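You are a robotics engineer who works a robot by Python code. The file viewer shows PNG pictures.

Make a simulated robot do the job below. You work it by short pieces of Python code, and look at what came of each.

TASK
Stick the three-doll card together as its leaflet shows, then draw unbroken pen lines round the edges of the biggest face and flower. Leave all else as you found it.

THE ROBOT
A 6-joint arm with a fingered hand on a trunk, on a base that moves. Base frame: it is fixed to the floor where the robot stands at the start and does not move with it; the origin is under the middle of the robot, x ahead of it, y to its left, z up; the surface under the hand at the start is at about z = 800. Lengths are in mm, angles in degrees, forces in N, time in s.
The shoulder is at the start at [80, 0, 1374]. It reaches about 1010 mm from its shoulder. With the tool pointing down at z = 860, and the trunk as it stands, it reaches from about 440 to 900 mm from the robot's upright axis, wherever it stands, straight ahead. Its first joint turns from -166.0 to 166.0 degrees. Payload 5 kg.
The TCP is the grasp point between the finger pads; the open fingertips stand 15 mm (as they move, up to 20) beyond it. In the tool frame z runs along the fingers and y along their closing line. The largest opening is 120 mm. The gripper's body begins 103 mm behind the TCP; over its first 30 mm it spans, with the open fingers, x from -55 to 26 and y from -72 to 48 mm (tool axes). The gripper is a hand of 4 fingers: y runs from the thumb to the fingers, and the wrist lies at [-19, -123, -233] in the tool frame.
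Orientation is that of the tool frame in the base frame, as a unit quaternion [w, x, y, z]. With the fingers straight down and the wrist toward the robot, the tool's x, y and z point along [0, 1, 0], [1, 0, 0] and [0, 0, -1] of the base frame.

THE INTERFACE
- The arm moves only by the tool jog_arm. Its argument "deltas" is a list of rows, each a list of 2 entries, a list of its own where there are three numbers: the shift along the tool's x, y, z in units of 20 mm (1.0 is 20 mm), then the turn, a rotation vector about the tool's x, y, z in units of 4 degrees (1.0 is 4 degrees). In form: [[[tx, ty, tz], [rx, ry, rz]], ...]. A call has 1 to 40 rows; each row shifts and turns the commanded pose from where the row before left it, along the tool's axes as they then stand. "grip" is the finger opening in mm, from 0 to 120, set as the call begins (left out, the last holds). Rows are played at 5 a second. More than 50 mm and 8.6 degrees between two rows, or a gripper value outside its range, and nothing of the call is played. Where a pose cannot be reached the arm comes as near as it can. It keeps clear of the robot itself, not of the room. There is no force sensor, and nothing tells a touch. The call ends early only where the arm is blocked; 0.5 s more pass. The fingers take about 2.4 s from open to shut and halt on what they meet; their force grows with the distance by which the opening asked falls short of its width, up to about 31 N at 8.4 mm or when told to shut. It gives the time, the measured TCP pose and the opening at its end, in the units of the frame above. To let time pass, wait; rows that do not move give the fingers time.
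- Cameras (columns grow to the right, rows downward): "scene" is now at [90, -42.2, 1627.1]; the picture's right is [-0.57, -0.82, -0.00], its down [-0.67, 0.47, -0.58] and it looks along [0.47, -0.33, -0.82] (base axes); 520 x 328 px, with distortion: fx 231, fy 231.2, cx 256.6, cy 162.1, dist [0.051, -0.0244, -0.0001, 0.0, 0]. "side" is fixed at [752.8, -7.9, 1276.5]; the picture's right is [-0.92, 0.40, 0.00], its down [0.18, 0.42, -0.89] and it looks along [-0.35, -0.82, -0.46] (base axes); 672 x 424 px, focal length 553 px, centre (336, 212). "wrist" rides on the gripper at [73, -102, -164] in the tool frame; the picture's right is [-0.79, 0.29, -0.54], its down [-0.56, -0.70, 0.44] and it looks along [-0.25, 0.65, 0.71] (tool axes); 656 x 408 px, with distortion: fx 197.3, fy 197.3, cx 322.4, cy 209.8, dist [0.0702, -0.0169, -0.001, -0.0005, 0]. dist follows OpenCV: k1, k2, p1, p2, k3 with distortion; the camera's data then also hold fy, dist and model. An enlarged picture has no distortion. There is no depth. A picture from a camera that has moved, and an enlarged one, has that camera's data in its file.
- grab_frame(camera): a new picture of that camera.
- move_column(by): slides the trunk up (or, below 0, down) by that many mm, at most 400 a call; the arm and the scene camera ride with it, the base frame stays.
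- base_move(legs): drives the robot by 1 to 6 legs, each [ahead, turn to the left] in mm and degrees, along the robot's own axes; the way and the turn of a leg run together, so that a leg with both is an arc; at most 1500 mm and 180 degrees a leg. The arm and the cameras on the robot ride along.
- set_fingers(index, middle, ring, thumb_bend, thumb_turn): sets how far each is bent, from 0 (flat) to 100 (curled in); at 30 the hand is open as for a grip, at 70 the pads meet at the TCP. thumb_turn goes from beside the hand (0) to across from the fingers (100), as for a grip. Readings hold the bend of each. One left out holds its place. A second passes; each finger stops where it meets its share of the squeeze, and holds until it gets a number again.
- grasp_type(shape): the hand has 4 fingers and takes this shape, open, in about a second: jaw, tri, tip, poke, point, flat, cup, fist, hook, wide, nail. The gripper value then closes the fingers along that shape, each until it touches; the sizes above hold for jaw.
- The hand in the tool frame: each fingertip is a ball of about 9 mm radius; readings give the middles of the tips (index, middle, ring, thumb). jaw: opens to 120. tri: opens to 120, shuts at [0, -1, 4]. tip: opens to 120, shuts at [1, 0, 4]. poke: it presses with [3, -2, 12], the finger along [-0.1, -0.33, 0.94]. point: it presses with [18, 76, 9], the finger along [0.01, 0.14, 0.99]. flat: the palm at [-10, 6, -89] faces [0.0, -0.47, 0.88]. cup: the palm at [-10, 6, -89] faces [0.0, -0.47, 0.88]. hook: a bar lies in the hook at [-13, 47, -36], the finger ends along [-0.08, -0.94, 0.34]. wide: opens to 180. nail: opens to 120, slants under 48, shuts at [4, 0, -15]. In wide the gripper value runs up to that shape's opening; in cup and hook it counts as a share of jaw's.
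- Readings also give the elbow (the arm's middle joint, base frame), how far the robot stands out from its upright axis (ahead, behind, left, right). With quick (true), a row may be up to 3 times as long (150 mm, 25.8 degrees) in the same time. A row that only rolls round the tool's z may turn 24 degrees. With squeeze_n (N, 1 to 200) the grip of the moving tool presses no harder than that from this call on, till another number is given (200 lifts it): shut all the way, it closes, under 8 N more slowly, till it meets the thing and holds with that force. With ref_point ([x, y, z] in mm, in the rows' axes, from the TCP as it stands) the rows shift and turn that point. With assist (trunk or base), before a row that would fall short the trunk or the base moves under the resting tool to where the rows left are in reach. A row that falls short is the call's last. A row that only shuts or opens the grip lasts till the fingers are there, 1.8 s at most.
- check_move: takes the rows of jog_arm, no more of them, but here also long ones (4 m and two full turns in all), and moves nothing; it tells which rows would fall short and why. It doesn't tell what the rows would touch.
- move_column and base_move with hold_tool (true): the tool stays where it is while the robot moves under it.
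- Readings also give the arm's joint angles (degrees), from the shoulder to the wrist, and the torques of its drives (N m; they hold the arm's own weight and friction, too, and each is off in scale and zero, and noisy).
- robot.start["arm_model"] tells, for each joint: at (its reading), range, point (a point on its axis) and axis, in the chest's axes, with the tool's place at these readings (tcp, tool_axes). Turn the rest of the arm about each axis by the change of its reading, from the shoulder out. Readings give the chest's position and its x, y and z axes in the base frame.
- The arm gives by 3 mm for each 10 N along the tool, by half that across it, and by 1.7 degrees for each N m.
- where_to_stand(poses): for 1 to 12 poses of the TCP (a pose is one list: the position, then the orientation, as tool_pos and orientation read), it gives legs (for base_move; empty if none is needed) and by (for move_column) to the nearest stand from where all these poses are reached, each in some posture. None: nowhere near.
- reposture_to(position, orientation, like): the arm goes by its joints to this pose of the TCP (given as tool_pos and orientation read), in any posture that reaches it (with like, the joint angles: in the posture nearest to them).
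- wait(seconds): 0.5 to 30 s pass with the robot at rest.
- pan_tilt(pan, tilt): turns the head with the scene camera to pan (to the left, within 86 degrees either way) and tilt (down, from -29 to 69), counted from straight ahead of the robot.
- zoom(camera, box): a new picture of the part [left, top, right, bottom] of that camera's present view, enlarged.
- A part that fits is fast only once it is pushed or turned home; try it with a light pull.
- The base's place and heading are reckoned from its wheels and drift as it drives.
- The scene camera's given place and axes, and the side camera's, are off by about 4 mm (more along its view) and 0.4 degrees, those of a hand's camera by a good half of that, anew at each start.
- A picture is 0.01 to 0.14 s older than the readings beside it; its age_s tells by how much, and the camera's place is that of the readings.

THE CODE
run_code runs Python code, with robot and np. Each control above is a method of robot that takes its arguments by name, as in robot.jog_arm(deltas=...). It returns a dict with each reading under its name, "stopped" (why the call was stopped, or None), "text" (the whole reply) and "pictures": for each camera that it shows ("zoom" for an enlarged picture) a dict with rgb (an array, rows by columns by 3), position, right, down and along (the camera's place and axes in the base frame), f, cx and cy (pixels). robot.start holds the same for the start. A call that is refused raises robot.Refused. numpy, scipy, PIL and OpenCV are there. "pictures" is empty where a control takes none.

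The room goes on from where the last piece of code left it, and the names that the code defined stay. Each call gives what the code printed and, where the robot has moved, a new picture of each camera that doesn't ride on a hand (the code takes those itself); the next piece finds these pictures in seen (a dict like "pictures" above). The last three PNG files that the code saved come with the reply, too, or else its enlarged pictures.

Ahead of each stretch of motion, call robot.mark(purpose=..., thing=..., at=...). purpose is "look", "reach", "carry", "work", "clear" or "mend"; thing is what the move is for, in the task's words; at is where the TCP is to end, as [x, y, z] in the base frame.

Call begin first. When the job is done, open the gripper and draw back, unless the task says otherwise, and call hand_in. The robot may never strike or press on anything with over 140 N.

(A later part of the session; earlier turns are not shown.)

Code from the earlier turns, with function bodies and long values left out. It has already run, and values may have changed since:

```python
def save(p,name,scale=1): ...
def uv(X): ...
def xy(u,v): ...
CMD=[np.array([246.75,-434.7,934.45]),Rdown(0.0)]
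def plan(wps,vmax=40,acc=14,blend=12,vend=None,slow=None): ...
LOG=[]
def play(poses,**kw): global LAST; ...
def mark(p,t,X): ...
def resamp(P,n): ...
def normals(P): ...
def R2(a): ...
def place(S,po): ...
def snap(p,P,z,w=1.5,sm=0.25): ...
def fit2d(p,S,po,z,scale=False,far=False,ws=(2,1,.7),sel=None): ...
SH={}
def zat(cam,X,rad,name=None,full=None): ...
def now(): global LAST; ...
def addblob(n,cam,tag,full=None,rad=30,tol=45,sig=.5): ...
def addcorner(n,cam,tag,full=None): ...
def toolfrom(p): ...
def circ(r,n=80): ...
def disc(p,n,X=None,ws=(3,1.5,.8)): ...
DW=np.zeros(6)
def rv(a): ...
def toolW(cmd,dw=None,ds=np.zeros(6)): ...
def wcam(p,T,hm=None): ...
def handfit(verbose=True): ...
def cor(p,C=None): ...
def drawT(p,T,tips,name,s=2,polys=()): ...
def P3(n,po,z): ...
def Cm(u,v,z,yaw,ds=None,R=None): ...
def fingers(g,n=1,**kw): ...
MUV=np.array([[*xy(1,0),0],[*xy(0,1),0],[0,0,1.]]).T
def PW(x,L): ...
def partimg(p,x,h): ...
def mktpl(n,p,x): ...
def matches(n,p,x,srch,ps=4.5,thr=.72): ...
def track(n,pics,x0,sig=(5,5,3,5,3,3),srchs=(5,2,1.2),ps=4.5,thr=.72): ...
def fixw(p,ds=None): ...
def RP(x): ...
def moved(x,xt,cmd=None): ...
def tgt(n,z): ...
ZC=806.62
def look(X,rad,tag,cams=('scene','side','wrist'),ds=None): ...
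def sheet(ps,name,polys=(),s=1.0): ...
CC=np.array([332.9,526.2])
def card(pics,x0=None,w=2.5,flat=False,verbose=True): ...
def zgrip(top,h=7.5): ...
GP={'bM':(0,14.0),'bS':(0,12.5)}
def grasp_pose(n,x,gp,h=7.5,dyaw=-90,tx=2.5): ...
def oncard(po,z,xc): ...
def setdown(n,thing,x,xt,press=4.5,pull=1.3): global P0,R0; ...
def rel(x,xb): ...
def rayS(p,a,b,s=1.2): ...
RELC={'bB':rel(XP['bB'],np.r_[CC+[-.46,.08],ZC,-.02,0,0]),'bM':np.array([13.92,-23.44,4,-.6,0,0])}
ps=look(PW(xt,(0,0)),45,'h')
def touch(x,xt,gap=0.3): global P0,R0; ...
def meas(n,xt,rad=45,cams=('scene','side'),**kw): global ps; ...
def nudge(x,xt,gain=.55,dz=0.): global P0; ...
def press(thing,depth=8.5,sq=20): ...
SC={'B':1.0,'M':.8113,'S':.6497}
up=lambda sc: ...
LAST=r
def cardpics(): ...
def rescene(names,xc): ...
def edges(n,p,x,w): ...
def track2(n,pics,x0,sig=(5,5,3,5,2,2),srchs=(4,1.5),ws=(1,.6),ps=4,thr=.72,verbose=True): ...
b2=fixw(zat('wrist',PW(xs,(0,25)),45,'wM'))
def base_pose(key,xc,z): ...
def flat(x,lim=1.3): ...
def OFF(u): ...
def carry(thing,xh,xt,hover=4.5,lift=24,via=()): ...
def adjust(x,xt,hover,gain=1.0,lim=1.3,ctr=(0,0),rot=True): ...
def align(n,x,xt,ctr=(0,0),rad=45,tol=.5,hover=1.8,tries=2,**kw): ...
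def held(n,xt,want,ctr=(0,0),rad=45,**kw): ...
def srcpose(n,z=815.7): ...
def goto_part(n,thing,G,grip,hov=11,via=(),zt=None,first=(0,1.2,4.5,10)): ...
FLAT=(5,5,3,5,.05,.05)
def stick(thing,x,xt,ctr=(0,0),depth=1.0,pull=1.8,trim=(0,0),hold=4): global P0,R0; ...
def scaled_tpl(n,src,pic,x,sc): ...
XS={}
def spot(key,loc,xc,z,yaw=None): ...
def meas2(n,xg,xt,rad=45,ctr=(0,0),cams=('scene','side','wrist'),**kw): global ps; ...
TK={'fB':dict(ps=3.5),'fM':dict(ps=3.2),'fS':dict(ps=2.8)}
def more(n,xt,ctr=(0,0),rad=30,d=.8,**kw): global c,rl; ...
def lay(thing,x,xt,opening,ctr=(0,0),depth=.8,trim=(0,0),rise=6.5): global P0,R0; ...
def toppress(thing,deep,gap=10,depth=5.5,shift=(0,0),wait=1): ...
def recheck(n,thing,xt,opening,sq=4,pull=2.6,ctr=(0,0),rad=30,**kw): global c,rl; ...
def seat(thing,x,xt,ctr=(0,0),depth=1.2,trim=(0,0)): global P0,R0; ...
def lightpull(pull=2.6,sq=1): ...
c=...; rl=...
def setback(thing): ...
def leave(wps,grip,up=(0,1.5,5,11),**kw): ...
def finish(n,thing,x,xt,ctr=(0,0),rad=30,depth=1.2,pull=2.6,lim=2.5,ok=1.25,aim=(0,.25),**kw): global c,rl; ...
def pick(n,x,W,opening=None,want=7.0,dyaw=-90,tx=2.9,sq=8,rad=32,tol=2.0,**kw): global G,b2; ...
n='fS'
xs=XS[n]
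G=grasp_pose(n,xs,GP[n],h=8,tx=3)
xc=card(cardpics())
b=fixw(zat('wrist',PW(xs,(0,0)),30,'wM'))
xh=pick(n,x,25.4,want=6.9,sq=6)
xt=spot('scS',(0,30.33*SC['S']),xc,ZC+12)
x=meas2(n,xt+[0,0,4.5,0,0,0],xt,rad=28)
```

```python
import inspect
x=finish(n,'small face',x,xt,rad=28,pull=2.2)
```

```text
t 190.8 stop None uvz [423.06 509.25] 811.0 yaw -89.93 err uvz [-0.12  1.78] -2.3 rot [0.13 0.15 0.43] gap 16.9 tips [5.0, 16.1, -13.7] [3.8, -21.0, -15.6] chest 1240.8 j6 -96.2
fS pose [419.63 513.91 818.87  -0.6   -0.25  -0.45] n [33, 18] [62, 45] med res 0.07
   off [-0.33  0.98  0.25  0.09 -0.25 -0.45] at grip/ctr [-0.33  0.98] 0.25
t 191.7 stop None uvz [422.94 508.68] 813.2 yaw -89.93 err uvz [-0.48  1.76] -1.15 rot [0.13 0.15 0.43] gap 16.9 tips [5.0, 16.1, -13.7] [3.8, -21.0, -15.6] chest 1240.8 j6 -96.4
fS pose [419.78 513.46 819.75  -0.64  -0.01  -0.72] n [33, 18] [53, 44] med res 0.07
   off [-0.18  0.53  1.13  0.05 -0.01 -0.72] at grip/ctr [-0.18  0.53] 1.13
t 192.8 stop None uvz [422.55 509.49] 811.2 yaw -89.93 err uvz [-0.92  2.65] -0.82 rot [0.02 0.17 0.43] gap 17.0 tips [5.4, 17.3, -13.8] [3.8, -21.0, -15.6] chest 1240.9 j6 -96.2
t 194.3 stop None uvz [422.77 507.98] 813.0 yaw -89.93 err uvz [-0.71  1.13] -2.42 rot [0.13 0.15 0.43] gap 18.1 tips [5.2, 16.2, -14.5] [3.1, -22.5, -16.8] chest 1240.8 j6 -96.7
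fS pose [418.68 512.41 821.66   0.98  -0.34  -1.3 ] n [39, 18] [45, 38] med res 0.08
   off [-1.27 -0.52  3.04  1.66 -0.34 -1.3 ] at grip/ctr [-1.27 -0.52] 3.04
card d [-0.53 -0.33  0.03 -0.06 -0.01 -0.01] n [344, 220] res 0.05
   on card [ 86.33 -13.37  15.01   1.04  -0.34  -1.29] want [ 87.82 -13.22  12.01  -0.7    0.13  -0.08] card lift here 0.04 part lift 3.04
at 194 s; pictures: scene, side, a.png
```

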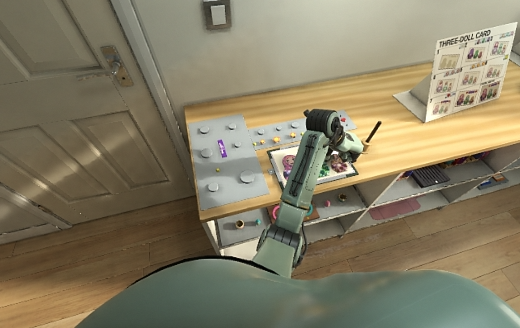

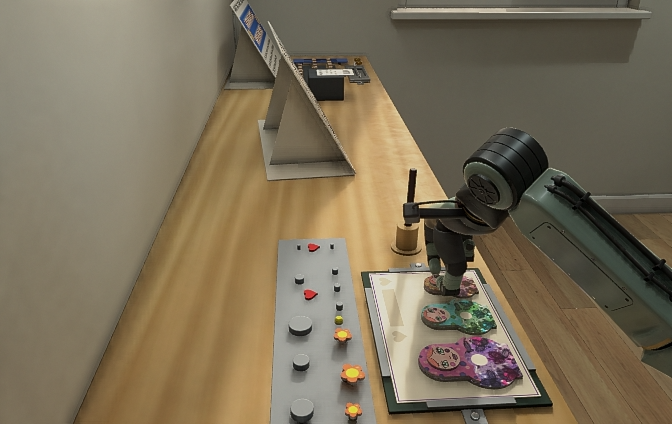

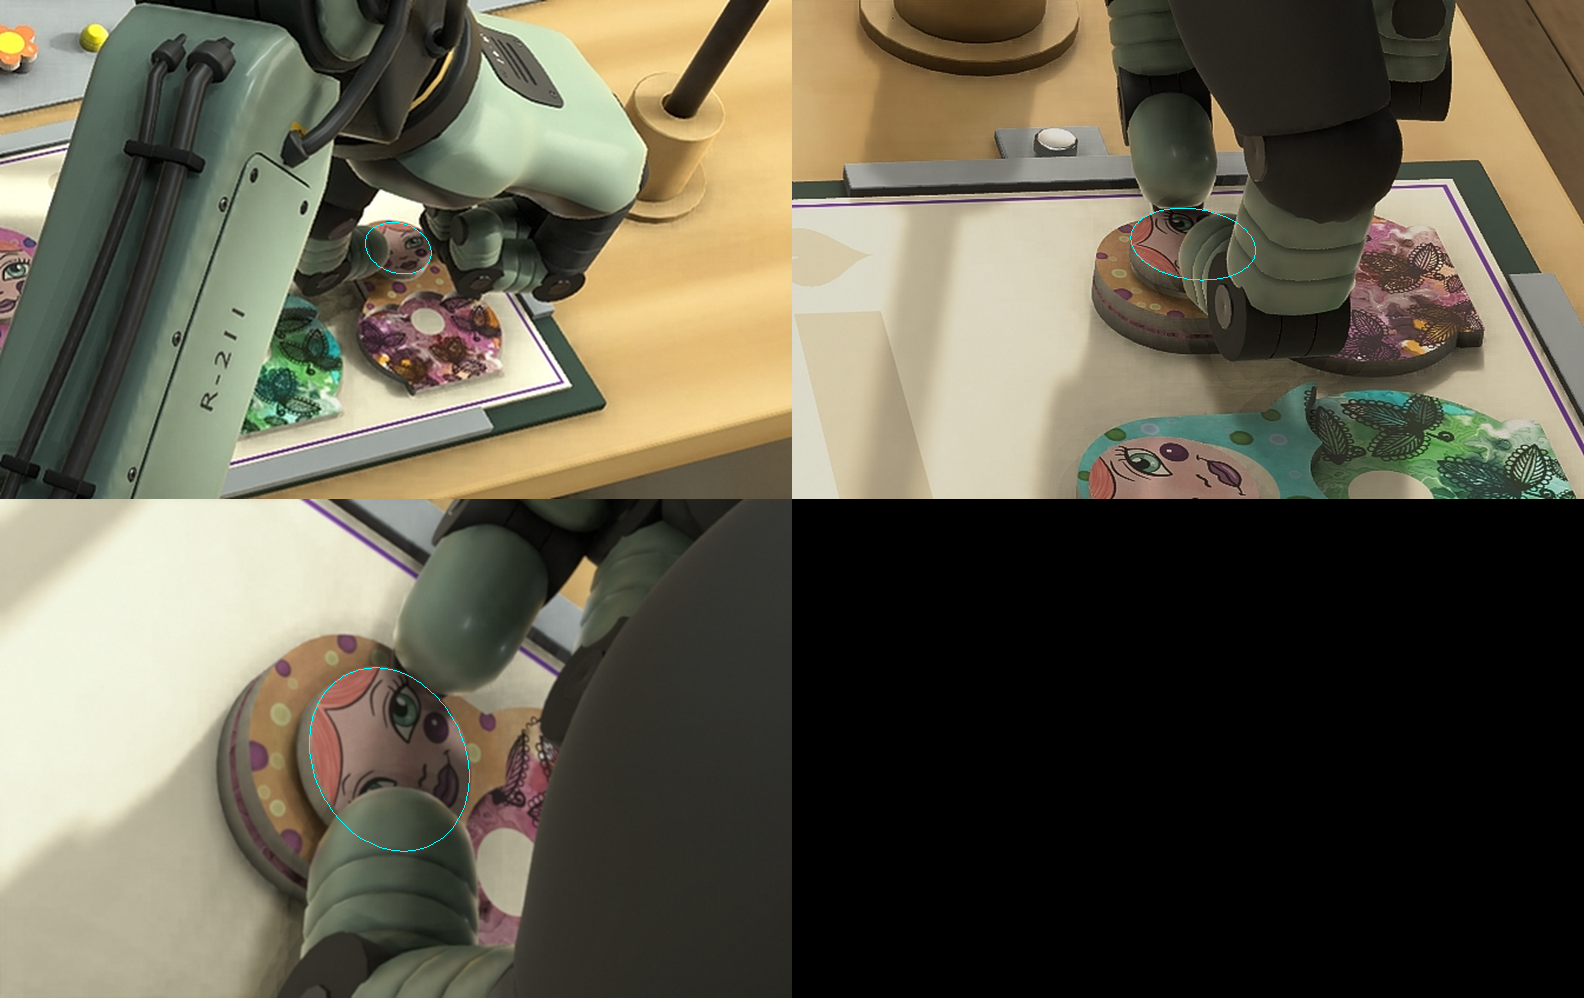

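```python
xc=c.copy();xt=spot('scS',(0,0),xc,ZC+12) if False else xt
xt0=xt.copy();print(xt0)
# keep the target fixed on the card
want=np.array([87.82,-13.22]);q=xc[:2]+R2(xc[3])@want;xt=np.array([q[0],q[1],ZC+12,-0.7,0,0]);print(xt)
mark('mend','small face',CMD[0])
y=x.copy();y[4:]=0
E=moved(y,xt+[0,.2,3.0,0,0,0])
pl=[(CMD[0]+[0,0,2],CMD[1]),(CMD[0]+[0,0,4.5],CMD[1]),(E[0]+[0,0,5.5],E[1]),(E[0]+[0,0,4.5],E[1]),(E[0]+[0,0,2],E[1]),(E[0]+[0,0,.5],E[1]),E,E]
play(pl,grip=0,squeeze_n=4)
x=meas2(n,xt+[0,0,3,0,0,0],xt,rad=28,cams=('scene','side'))
```

```text
[419.96 512.93 818.62  -0.69   0.     0.  ]
[420.18 512.56 818.62  -0.7    0.     0.  ]
t 196.0 stop None uvz [423.3  508.27] 812.2 yaw -91.68 err uvz [-1.52  1.18] -3.19 rot [0.02 0.17 0.36] gap 16.4 tips [3.9, 15.6, -14.6] [2.8, -21.8, -16.0] chest 1240.8 j6 -97.2
fS pose [420.41 513.44 821.11  -3.81  -1.26  -0.08] n [41, 15] [55, 43] med res 0.08
   off [ 0.24  0.89  2.49 -3.11 -1.26 -0.08] at grip/ctr [0.24 0.89] 2.49
at 196 s; pictures: scene, side, 762_zoom.png, 764_zoom.png
```

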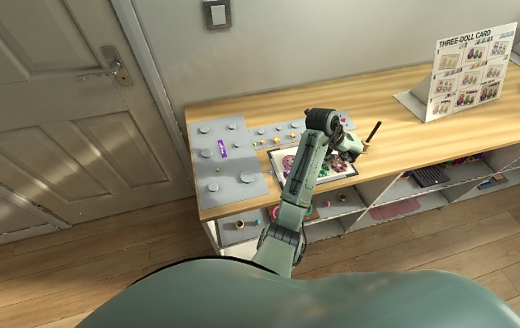

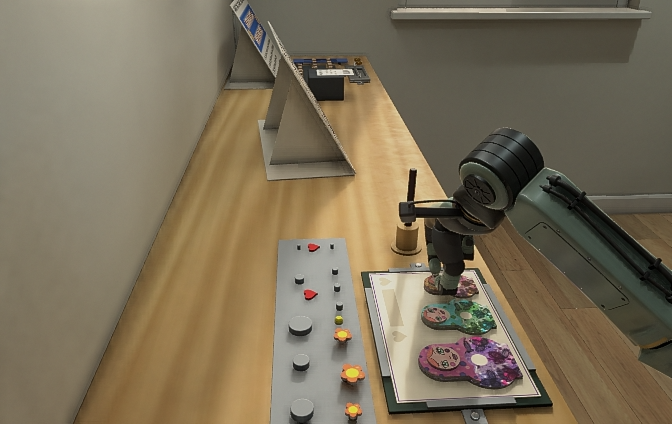

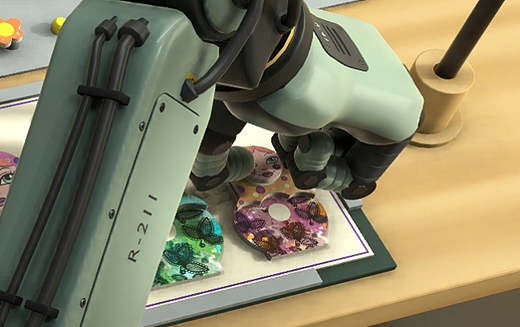

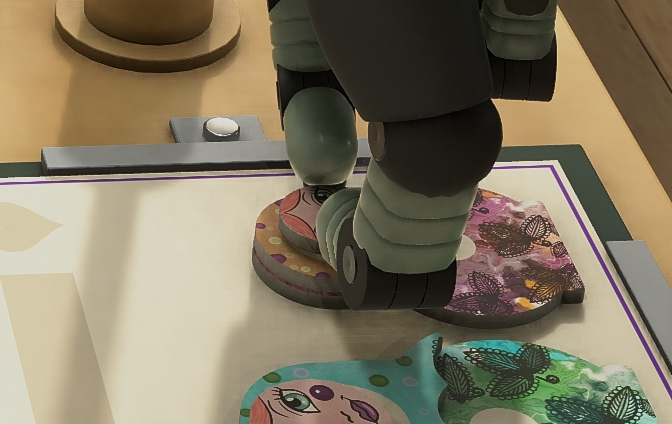

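```python
y=x.copy();y[4:]=0
E=moved(y,xt+[0,.1,0,0,0,0]);P0=E[0].copy();R0=E[1]
mark('work','small face',P0)
play([(P0+[0,0,d],R0) for d in(2.3,1.6,.6,-.2,-.9,-1.3,-1.3,-1.3,-1.3)])
x=meas2(n,xt,xt,rad=28,cams=('scene','side'))
```

```text
t 197.9 stop None uvz [424.32 507.46] 810.4 yaw -88.65 err uvz [-0.57  0.98] -1.19 rot [-0.1   0.18  0.28] gap 16.3 tips [3.9, 15.6, -14.6] [2.8, -21.8, -16.0] chest 1240.8 j6 -95.7
fS pose [420.76 512.66 818.44  -0.67   0.31  -0.51] n [40, 18] [53, 43] med res 0.06
   off [ 0.58  0.1  -0.18  0.03  0.31 -0.51] at grip/ctr [0.58 0.1 ] -0.18
at 198 s; pictures: scene, side, 768_zoom.png, 770_zoom.png
```

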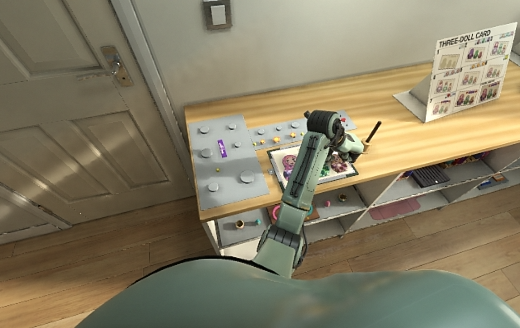

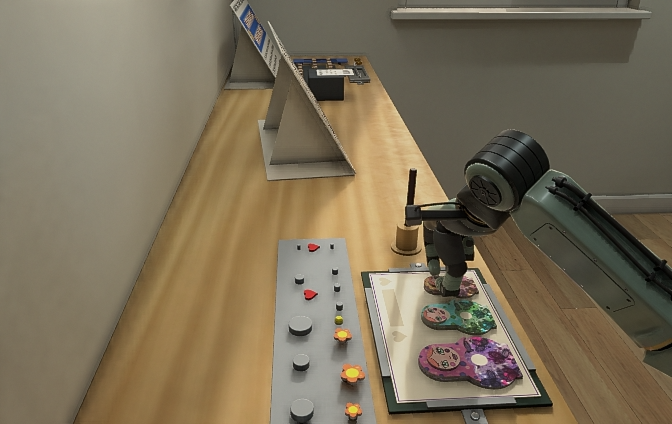

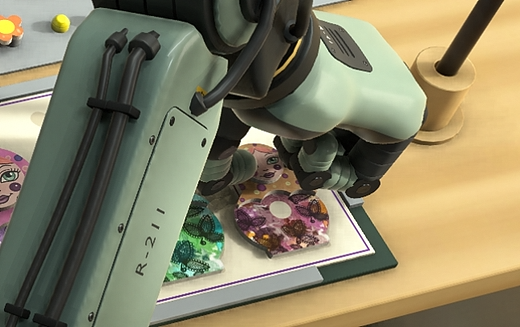

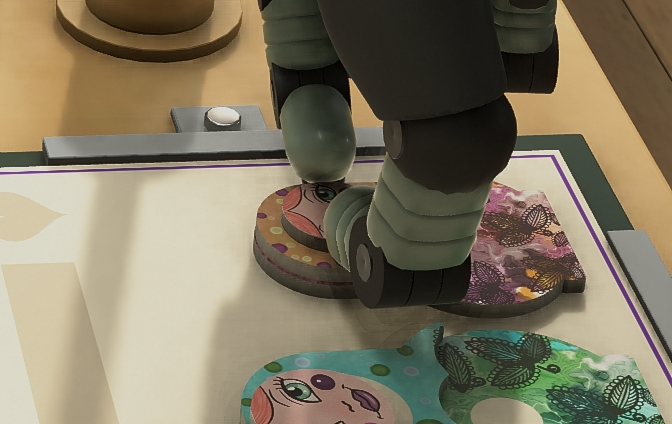

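```python
xb=x.copy()
lightpull(1.9);x,c,rl=held(n,xt,rel(xt,xc),rad=28)
sheet(ps,'a.png',[(PW(x,SH[n]),(0,255,255))],1.2)
```

```text
t 199.6 stop None uvz [423.53 507.29] 814.1 yaw -88.53 err uvz [-1.36  0.81] -0.69 rot [-0.08  0.29  0.4 ] gap 16.5 tips [5.1, 16.3, -14.1] [2.8, -21.8, -16.0] chest 1240.8 j6 -96.1
fS pose [420.57 512.37 821.44  -0.67  -1.9   -0.89] n [38, 17] [57, 52] med res 0.07
   off [ 0.39 -0.18  2.82  0.03 -1.9  -0.89] at grip/ctr [ 0.39 -0.18] 2.82
card d [-0.48 -0.11  0.    0.01 -0.01 -0.01] n [347, 223] res 0.05
   on card [ 88.14 -13.73  14.8   -0.68  -1.88  -0.89] want [ 87.82 -13.22  11.96  -0.64   0.01   0.01] card lift here 0.02 part lift 2.82
at 200 s; pictures: scene, side, a.png
```

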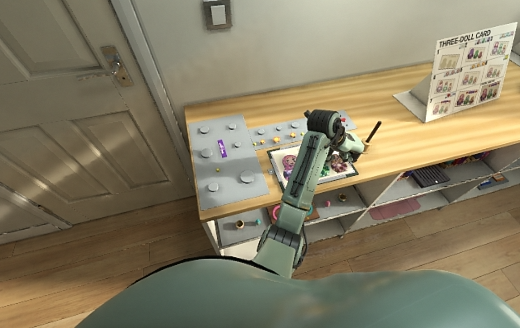

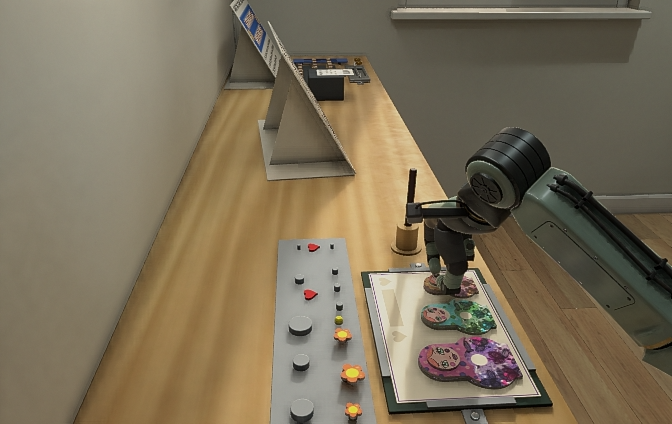

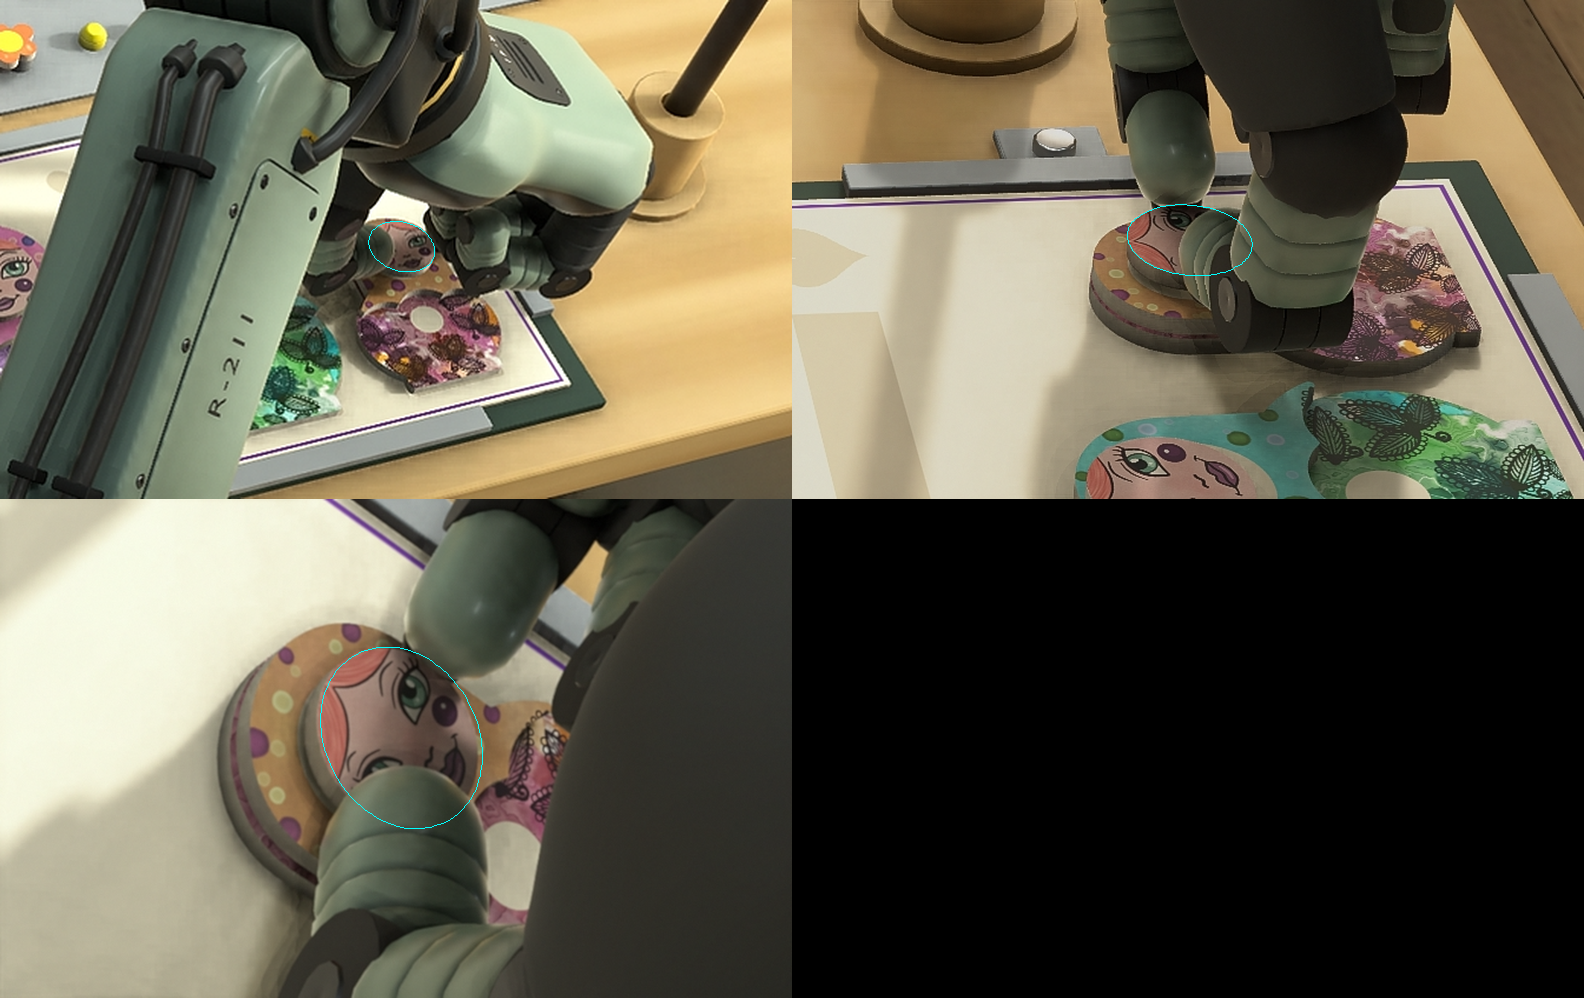

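```python
print(len(LOG));print(LOG[-1][2]['text'])
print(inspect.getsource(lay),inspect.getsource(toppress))
for i,(P,R,r) in enumerate(LOG):
    if i<len(LOG)-75:continue
    e=np.array(r['tool_pos'])-P
    print(i,round(r['time'],1) if 'time' in r else '',uv(P).round(1),P[2].round(1),'err',uv(e).round(1) if False else '',e.round(1),'gap',r['finger_gap'],np.array(r['joint torques']).round(1))
```

```text
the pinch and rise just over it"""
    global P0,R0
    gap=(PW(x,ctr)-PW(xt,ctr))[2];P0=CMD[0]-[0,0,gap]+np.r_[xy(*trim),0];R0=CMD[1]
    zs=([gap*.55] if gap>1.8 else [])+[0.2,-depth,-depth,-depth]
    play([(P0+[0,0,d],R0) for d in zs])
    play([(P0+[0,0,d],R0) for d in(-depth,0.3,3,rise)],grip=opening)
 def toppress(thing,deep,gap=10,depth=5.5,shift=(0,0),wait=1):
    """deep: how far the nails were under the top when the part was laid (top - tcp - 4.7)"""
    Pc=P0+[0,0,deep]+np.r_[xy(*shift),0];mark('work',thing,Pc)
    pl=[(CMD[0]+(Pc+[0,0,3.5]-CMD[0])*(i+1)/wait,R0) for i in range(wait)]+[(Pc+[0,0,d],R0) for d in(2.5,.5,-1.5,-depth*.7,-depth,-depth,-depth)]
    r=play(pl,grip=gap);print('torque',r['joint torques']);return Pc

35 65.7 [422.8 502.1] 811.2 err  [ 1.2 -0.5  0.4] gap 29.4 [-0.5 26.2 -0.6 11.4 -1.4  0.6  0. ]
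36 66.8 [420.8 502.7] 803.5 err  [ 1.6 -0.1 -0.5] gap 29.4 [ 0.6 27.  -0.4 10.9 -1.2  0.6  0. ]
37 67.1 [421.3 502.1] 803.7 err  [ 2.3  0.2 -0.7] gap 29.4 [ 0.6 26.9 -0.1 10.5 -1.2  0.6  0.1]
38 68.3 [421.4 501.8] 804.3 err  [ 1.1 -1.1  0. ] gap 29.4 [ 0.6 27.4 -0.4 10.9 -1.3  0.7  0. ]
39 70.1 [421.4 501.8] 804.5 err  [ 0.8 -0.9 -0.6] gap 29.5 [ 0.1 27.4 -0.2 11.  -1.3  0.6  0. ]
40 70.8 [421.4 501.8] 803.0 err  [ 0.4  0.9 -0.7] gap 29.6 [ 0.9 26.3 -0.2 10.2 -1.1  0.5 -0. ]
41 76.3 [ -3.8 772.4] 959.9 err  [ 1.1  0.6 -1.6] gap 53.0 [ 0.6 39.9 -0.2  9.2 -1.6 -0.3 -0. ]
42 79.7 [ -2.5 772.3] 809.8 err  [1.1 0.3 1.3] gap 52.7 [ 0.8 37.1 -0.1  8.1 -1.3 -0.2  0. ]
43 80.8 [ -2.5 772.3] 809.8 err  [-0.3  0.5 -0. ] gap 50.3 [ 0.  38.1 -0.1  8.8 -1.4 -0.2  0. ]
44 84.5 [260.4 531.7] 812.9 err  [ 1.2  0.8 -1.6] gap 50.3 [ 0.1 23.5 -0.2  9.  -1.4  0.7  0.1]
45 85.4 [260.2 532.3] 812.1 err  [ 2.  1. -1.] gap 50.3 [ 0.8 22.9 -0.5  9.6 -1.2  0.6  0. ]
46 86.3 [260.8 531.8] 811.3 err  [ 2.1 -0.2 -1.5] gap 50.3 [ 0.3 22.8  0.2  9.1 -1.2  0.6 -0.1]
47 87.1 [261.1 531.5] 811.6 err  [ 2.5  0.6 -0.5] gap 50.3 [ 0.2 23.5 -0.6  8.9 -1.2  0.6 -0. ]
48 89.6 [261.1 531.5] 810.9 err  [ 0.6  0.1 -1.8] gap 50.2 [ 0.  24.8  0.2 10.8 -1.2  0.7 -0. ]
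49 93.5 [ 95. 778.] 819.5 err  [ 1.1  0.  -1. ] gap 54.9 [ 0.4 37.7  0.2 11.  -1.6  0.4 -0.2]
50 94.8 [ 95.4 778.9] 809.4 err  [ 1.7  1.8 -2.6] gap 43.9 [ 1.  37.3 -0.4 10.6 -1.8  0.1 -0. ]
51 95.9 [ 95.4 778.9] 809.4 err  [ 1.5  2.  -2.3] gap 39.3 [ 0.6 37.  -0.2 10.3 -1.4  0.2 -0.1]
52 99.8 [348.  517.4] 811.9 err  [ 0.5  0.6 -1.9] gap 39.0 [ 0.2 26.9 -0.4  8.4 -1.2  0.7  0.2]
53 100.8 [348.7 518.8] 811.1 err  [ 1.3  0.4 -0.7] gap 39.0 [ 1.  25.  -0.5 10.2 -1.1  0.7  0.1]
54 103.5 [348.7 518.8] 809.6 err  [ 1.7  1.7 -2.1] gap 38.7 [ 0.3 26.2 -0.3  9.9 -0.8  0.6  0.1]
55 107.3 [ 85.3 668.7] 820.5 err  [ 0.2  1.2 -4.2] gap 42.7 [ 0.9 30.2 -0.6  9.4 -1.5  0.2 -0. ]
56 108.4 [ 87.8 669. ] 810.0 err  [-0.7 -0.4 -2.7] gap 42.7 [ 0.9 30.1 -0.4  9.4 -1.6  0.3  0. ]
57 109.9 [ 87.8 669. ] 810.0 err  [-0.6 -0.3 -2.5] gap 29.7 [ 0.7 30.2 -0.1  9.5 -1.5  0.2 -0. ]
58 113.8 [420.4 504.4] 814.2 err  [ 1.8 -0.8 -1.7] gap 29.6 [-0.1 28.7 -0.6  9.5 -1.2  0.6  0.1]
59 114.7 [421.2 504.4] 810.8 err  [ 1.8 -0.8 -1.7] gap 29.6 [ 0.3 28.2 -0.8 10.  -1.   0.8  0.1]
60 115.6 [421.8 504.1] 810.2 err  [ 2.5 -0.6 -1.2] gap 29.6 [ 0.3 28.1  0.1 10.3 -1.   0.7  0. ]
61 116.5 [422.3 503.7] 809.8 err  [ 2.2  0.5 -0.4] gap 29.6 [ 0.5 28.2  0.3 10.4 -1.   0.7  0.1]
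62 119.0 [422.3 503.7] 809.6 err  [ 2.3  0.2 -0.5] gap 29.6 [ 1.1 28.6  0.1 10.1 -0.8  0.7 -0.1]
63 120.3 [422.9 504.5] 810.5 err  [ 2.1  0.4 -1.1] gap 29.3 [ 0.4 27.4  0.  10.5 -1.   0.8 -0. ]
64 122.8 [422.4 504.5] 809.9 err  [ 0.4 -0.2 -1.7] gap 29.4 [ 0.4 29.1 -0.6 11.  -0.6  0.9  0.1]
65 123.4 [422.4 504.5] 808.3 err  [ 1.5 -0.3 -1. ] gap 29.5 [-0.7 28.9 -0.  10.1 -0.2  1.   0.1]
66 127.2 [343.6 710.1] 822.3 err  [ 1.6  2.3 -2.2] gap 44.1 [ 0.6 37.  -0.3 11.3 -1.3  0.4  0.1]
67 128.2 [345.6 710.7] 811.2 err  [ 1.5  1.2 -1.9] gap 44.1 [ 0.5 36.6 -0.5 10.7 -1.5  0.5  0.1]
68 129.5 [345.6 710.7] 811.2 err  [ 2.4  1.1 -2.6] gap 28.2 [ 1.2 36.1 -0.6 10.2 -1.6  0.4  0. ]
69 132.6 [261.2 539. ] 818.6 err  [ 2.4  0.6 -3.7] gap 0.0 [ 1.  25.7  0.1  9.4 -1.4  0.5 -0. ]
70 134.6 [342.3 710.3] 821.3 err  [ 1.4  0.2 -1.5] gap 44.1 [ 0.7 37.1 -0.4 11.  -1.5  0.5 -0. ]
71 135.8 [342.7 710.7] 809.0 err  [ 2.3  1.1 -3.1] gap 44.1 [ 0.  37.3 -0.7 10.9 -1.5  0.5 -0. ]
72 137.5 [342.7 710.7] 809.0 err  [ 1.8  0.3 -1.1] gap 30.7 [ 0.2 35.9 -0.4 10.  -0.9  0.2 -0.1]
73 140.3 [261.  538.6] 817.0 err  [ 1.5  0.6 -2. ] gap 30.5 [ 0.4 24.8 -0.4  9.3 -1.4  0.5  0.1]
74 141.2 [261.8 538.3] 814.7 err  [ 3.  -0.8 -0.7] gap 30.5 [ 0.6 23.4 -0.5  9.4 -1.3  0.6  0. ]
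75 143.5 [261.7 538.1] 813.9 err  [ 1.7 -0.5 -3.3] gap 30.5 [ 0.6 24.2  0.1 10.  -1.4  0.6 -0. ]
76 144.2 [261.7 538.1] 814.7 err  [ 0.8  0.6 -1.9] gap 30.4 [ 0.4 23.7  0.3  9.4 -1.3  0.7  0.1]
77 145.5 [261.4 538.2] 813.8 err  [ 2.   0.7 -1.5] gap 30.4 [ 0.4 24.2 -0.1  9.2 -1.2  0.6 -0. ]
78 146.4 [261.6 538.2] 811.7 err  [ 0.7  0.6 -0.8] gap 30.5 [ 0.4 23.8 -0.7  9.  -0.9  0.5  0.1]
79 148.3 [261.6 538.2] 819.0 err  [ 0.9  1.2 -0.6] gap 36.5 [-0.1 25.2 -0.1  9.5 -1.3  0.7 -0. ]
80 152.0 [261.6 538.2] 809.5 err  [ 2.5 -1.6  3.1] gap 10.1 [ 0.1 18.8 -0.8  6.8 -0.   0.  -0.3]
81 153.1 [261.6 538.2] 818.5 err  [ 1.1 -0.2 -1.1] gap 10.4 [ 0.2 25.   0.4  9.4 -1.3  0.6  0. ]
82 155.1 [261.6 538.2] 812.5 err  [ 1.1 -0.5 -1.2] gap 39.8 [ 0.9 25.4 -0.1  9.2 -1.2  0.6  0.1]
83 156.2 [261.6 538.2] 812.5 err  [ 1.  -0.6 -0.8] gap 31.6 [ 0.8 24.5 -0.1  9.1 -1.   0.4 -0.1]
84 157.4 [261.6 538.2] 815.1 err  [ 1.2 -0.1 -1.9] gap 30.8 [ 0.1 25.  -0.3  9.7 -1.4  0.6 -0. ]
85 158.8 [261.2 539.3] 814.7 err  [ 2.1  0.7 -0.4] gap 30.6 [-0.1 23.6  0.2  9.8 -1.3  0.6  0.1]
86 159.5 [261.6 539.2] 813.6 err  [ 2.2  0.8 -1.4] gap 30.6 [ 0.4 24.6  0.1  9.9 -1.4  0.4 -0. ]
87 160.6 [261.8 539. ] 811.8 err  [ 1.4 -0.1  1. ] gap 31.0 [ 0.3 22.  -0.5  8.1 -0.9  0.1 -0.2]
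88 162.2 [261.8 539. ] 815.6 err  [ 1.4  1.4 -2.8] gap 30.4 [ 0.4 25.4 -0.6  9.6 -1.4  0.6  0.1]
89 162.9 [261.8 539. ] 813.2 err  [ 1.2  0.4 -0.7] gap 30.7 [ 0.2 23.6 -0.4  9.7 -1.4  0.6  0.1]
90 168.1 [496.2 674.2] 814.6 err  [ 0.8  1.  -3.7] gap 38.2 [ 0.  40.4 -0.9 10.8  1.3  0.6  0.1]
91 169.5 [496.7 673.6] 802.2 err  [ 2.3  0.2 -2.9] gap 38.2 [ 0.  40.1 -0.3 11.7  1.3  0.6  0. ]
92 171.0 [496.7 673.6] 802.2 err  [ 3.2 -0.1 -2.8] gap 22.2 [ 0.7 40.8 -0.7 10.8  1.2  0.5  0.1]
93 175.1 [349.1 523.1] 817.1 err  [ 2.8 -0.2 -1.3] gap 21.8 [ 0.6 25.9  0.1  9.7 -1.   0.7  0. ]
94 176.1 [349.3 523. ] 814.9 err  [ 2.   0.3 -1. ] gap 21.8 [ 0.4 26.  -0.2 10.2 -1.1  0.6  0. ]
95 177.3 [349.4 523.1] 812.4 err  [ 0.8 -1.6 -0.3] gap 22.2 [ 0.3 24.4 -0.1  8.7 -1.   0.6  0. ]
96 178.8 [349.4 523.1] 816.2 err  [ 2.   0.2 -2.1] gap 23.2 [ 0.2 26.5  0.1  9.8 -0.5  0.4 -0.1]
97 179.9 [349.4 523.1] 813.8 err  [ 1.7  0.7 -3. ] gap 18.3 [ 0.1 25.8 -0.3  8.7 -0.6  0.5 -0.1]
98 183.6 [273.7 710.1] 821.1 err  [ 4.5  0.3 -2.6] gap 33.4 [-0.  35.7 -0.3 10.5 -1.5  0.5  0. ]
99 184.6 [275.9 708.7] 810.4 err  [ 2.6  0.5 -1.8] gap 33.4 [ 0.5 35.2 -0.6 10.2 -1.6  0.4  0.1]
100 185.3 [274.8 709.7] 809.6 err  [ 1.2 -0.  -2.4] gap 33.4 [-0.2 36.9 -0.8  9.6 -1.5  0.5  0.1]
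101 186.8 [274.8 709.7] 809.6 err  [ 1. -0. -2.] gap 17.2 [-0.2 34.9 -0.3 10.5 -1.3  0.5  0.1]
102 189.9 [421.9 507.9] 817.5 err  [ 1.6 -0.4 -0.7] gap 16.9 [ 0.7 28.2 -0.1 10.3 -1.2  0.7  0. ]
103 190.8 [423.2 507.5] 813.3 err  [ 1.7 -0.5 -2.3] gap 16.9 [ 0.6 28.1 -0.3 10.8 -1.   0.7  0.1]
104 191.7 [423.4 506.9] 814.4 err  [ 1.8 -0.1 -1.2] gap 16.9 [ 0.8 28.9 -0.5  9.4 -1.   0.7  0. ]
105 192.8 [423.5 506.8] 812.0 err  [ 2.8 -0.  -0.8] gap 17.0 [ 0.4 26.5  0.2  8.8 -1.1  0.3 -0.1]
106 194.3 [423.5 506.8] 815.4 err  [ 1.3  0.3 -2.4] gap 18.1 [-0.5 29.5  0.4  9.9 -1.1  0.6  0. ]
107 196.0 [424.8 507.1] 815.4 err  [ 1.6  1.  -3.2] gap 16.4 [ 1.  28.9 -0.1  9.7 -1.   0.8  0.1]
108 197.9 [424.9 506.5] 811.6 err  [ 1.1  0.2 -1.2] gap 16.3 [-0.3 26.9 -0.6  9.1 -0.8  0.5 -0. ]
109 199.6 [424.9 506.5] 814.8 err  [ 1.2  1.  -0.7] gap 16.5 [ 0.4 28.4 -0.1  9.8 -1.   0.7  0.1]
at 200 s; pictures: none, as the robot has not moved
```

```python
print(LAST['text'])
b2=fixw(zat('wrist',PW(x,(0,0)),22,'wM'));xw=track2(n,[b2],x,sig=(5,5,3,8,1.5,1.5),**TK[n]);T=toolW(CMD);print(T[1].T@(PW(xw,(0,0))-T[0]), DW)
save(b2,'a.png',2)
```

```text
time: 199.6
tool_pos: [338.8, -567.4, 814.1]
orientation: [0.003, 0.988, -0.155, -0.002]
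finger_gap: 16.5
shape: nail
bend: [73.0, 95.0, 96.0, 48.0, 100.0]
fingertips: [[5.1, 16.3, -14.1], [-10.7, -4.0, -59.7], [-32.8, -7.9, -67.8], [2.8, -21.8, -16.0]]
joint angles: [57.9, 26.8, 0.0, 96.1, -27.9, -96.1, 40.3]
joint torques: [0.35, 28.41, -0.1, 9.78, -1.05, 0.68, 0.07]
elbow: [194.7, -186.4, 893.6]
joints allow a turn about the tool's z of: [40.0, -170.0]
trunk travel left (down, up): [-519.0, 321.0]
robot x, y, heading: [3.8, 2.3, 0.2]
stands out: [465.0, 296.0, 338.0, 637.0]
chest position: [-0.1, -0.2, 1240.8]
chest axes: [[1.0, 0.0001, 0.0], [-0.0001, 1.0, 0.0001], [0.0, -0.0001, 1.0]]
head pan, tilt: [-35.0, 54.7]
fS pose [421.04 512.32 820.23  -1.04  -2.43  -0.34] n [39] [63] med res 0.04
[ 5.13 -2.51 -6.94] [ 1.4   0.69 -1.02  0.22  0.01 -0.13]
at 200 s; pictures: a.png
```

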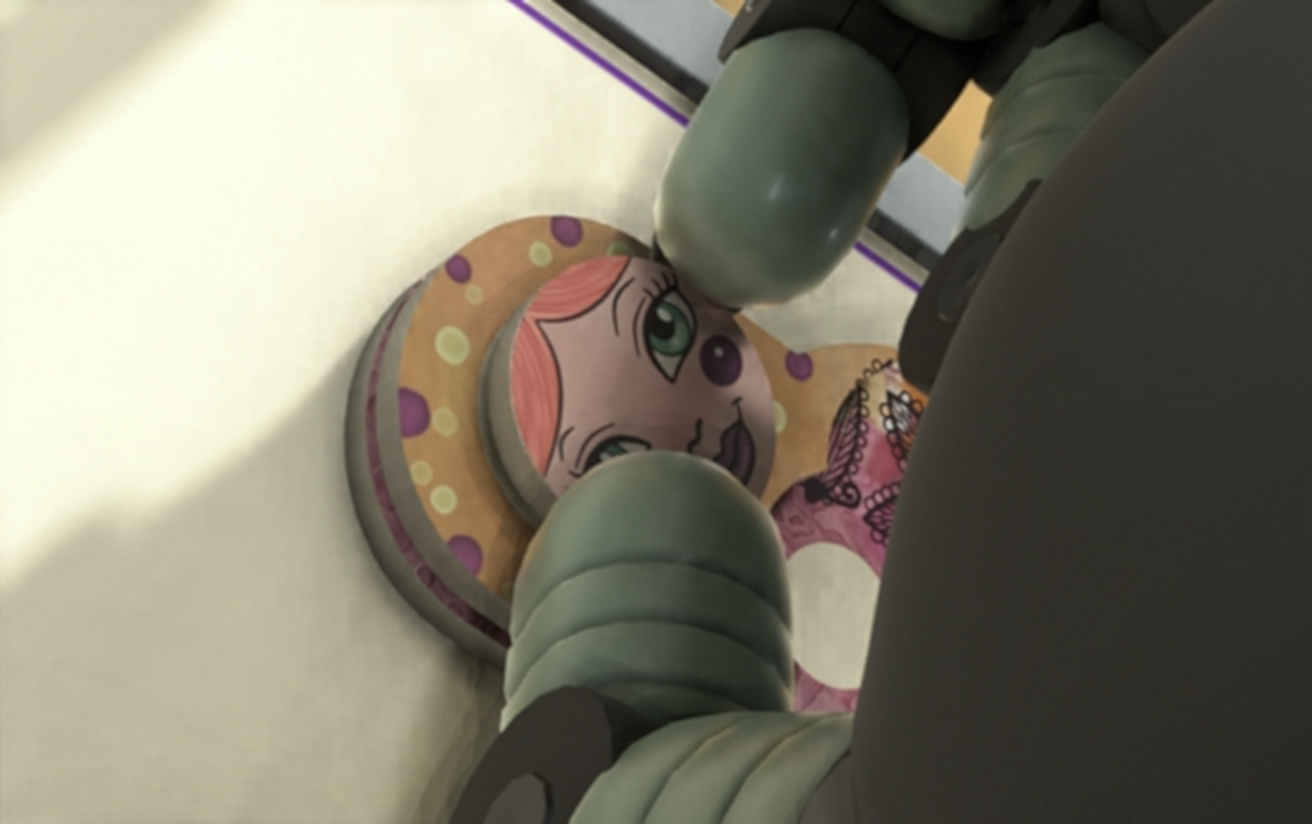

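```python
mark('mend','small face',P0)
P0=P0+np.r_[xy(-.3,0),0]
r=play([(P0+[0,0,d],R0) for d in(5,9,12,12,9,5.5,3,1.5,.3,-.7,-1.5,-2.1,-2.3,-2.3,-2.3,-2.3)],grip=0,squeeze_n=3);print(r['joint torques'])
x=meas2(n,xt,xt,rad=28,cams=('scene','side'));c=card(cardpics());print(rel(x,c))
```

```text
t 202.9 stop None uvz [424.29 509.36] 810.2 yaw -88.53 err uvz [-0.3   2.87] -0.39 rot [0.03 0.28 0.4 ] gap 16.9 tips [3.9, 16.4, -14.5] [2.8, -21.8, -16.0] chest 1240.8 j6 -95.7
[0.62, 27.06, -0.58, 9.28, -0.96, 0.53, -0.02]
fS pose [420.74 513.28 818.74  -0.88   0.25  -1.68] n [39, 17] [66, 43] med res 0.06
   off [ 0.57  0.72  0.12 -0.18  0.25 -1.68] at grip/ctr [0.57 0.72] 0.12
card d [-0.48 -0.13 -0.02  0.01 -0.   -0.  ] n [344, 222] res 0.05
[ 88.32 -12.81  12.13  -0.89   0.27  -1.68]
at 203 s; pictures: scene, side, 789_zoom.png, 790_zoom.png, 792_zoom.png
```

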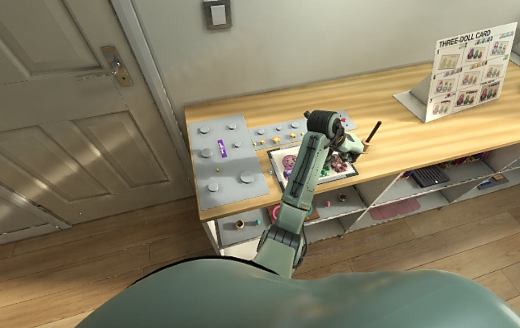

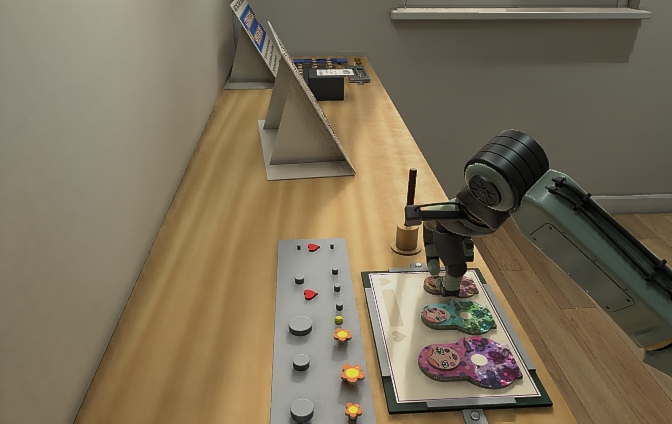

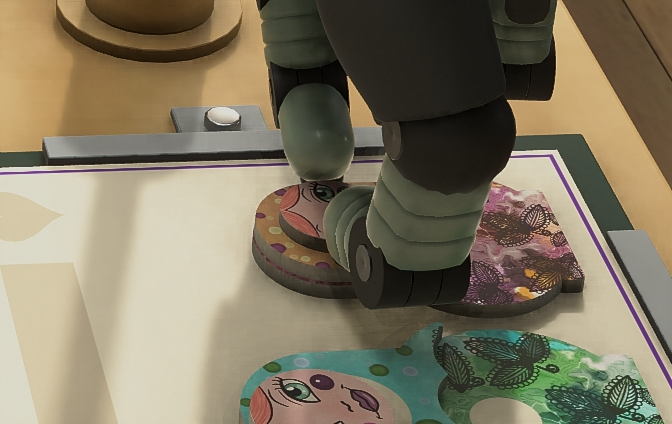

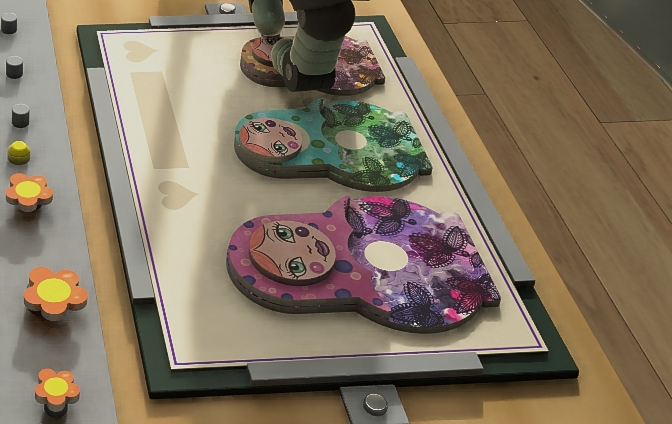

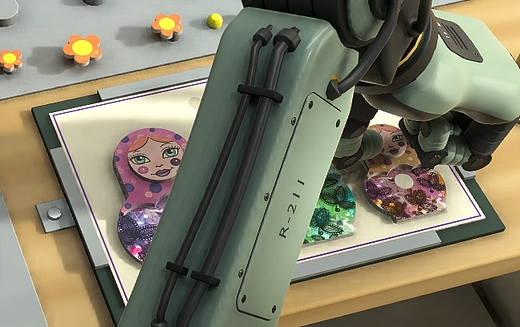

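```python
mark('work','small face',P0)
r=play([(P0+[0,0,d],R0) for d in(-3,-3.7,-4,-4,-4)]);print(r['joint torques'])
x=meas2(n,xt,xt,rad=28,cams=('scene','side'));c=card(cardpics());print(rel(x,c))
print([robot.grab_frame(camera='wrist').get('joint torques') for i in range(3)])
```

```text
t 204.0 stop None uvz [424.29 509.36] 809.7 yaw -88.53 err uvz [-0.3   2.87] 0.81 rot [-0.1   0.18  0.4 ] gap 17.8 tips [4.5, 16.9, -14.9] [2.8, -21.8, -16.0] chest 1240.8 j6 -95.5
[0.13, 25.37, -0.22, 7.97, -0.79, 0.41, -0.15]
fS pose [420.85 513.25 818.52  -0.92   0.23  -0.94] n [40, 18] [65, 45] med res 0.07
   off [ 0.67  0.69 -0.1  -0.22  0.23 -0.94] at grip/ctr [0.67 0.69] -0.1
card d [-0.56 -0.09  0.05  0.01 -0.    0.01] n [343, 222] res 0.06
[ 88.51 -12.88  11.86  -0.94   0.24  -0.95]
[None, None, None]
at 204 s; pictures: scene, side, 798_zoom.png, 799_zoom.png, 801_zoom.png
```

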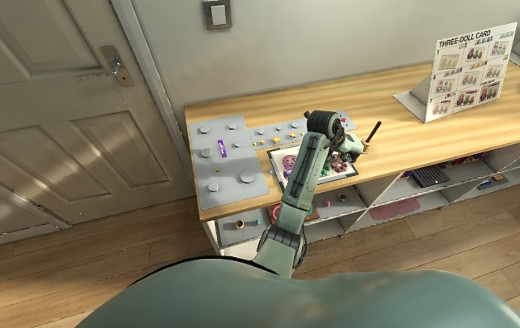

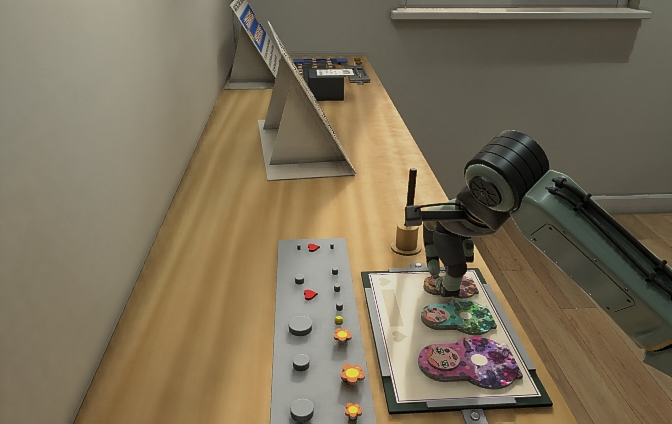

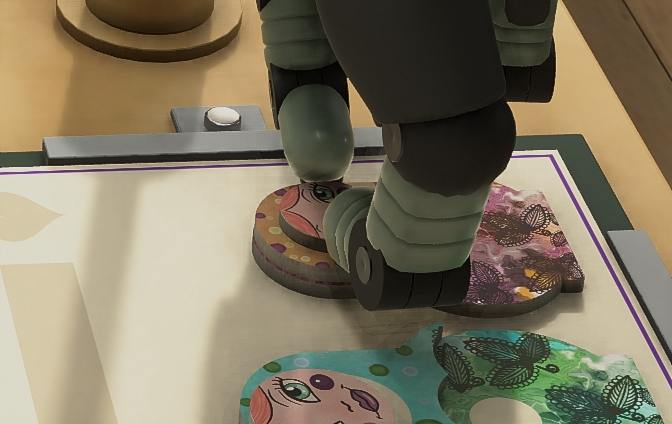

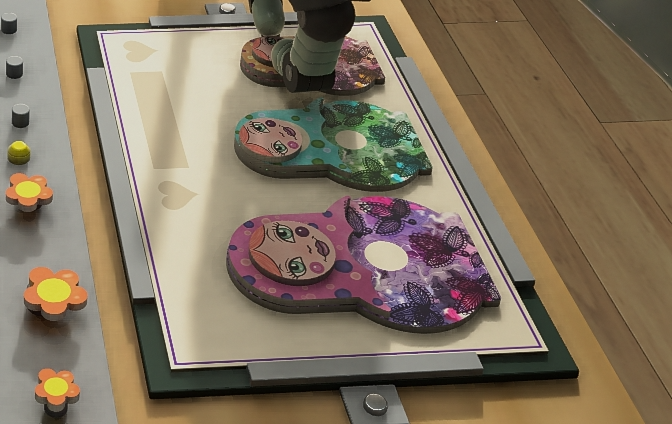

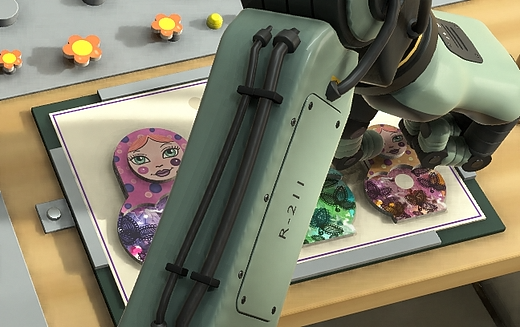

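```python
def softpull(n,xt,zs=(-.2,.8,1.7),rad=28,ctr=(0,0),ramp=(-2.6,-1.4),need=.25,**kw):
    global c,rl
    for i,z in enumerate(zs):
        r=play([(P0+[0,0,d],R0) for d in(tuple(ramp) if i==0 else ())+(z,z)],grip=0,squeeze_n=1);print(r['joint torques'])
        x=meas2(n,xt+[0,0,.3,0,0,0],xt,rad,ctr,cams=('scene','side'),**kw);c=card(cardpics());rl=rel(x,c)
        lift=(PW(c,uv(PW(xt,ctr))-CC)[2]-ZC);pl=(PW(x,ctr)-PW(xt,ctr))[2]
        print('   on card',rl,'card lift here',lift.round(2),'part lift',pl.round(2))
        if lift>need or pl>.6:break
    return x
x=softpull(n,xt)
```

```text
t 204.9 stop None uvz [424.61 509.37] 810.4 yaw -88.53 err uvz [0.01 2.88] -2.29 rot [0.03 0.28 0.4 ] gap 16.3 tips [3.7, 15.8, -14.3] [2.8, -21.8, -16.0] chest 1240.7 j6 -95.8
[0.21, 28.31, -0.05, 10.28, -1.3, 0.87, 0.1]
fS pose [420.72 513.21 818.62  -0.89   0.39  -0.71] n [38, 18] [61, 46] med res 0.07
   off [ 0.55  0.65  0.   -0.19  0.39 -0.71] at grip/ctr [0.55 0.65] 0.0
card d [-0.52 -0.18 -0.01 -0.   -0.02 -0.01] n [344, 223] res 0.05
   on card [ 88.35 -12.81  11.99  -0.89   0.41  -0.7 ] card lift here 0.01 part lift 0.0
t 205.4 stop None uvz [424.58 509.46] 810.7 yaw -88.53 err uvz [-0.02  2.97] -2.99 rot [0.03 0.28 0.4 ] gap 16.6 tips [3.7, 15.8, -14.3] [2.8, -21.8, -16.0] chest 1240.8 j6 -95.7
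[0.37, 29.37, 0.19, 10.53, -1.15, 0.71, -0.04]
fS pose [420.87 513.33 818.89  -0.92   0.17  -0.69] n [40, 17] [58, 47] med res 0.06
   off [ 0.7   0.77  0.27 -0.22  0.17 -0.69] at grip/ctr [0.7  0.77] 0.27
card d [-0.42 -0.11  0.15  0.03 -0.01 -0.08] n [343, 221] res 0.05
   on card [ 88.41 -12.81  12.    -0.95   0.18  -0.61] card lift here 0.28 part lift 0.27
at 205 s; pictures: scene, side, 818_zoom.png, 819_zoom.png, 821_zoom.png
```

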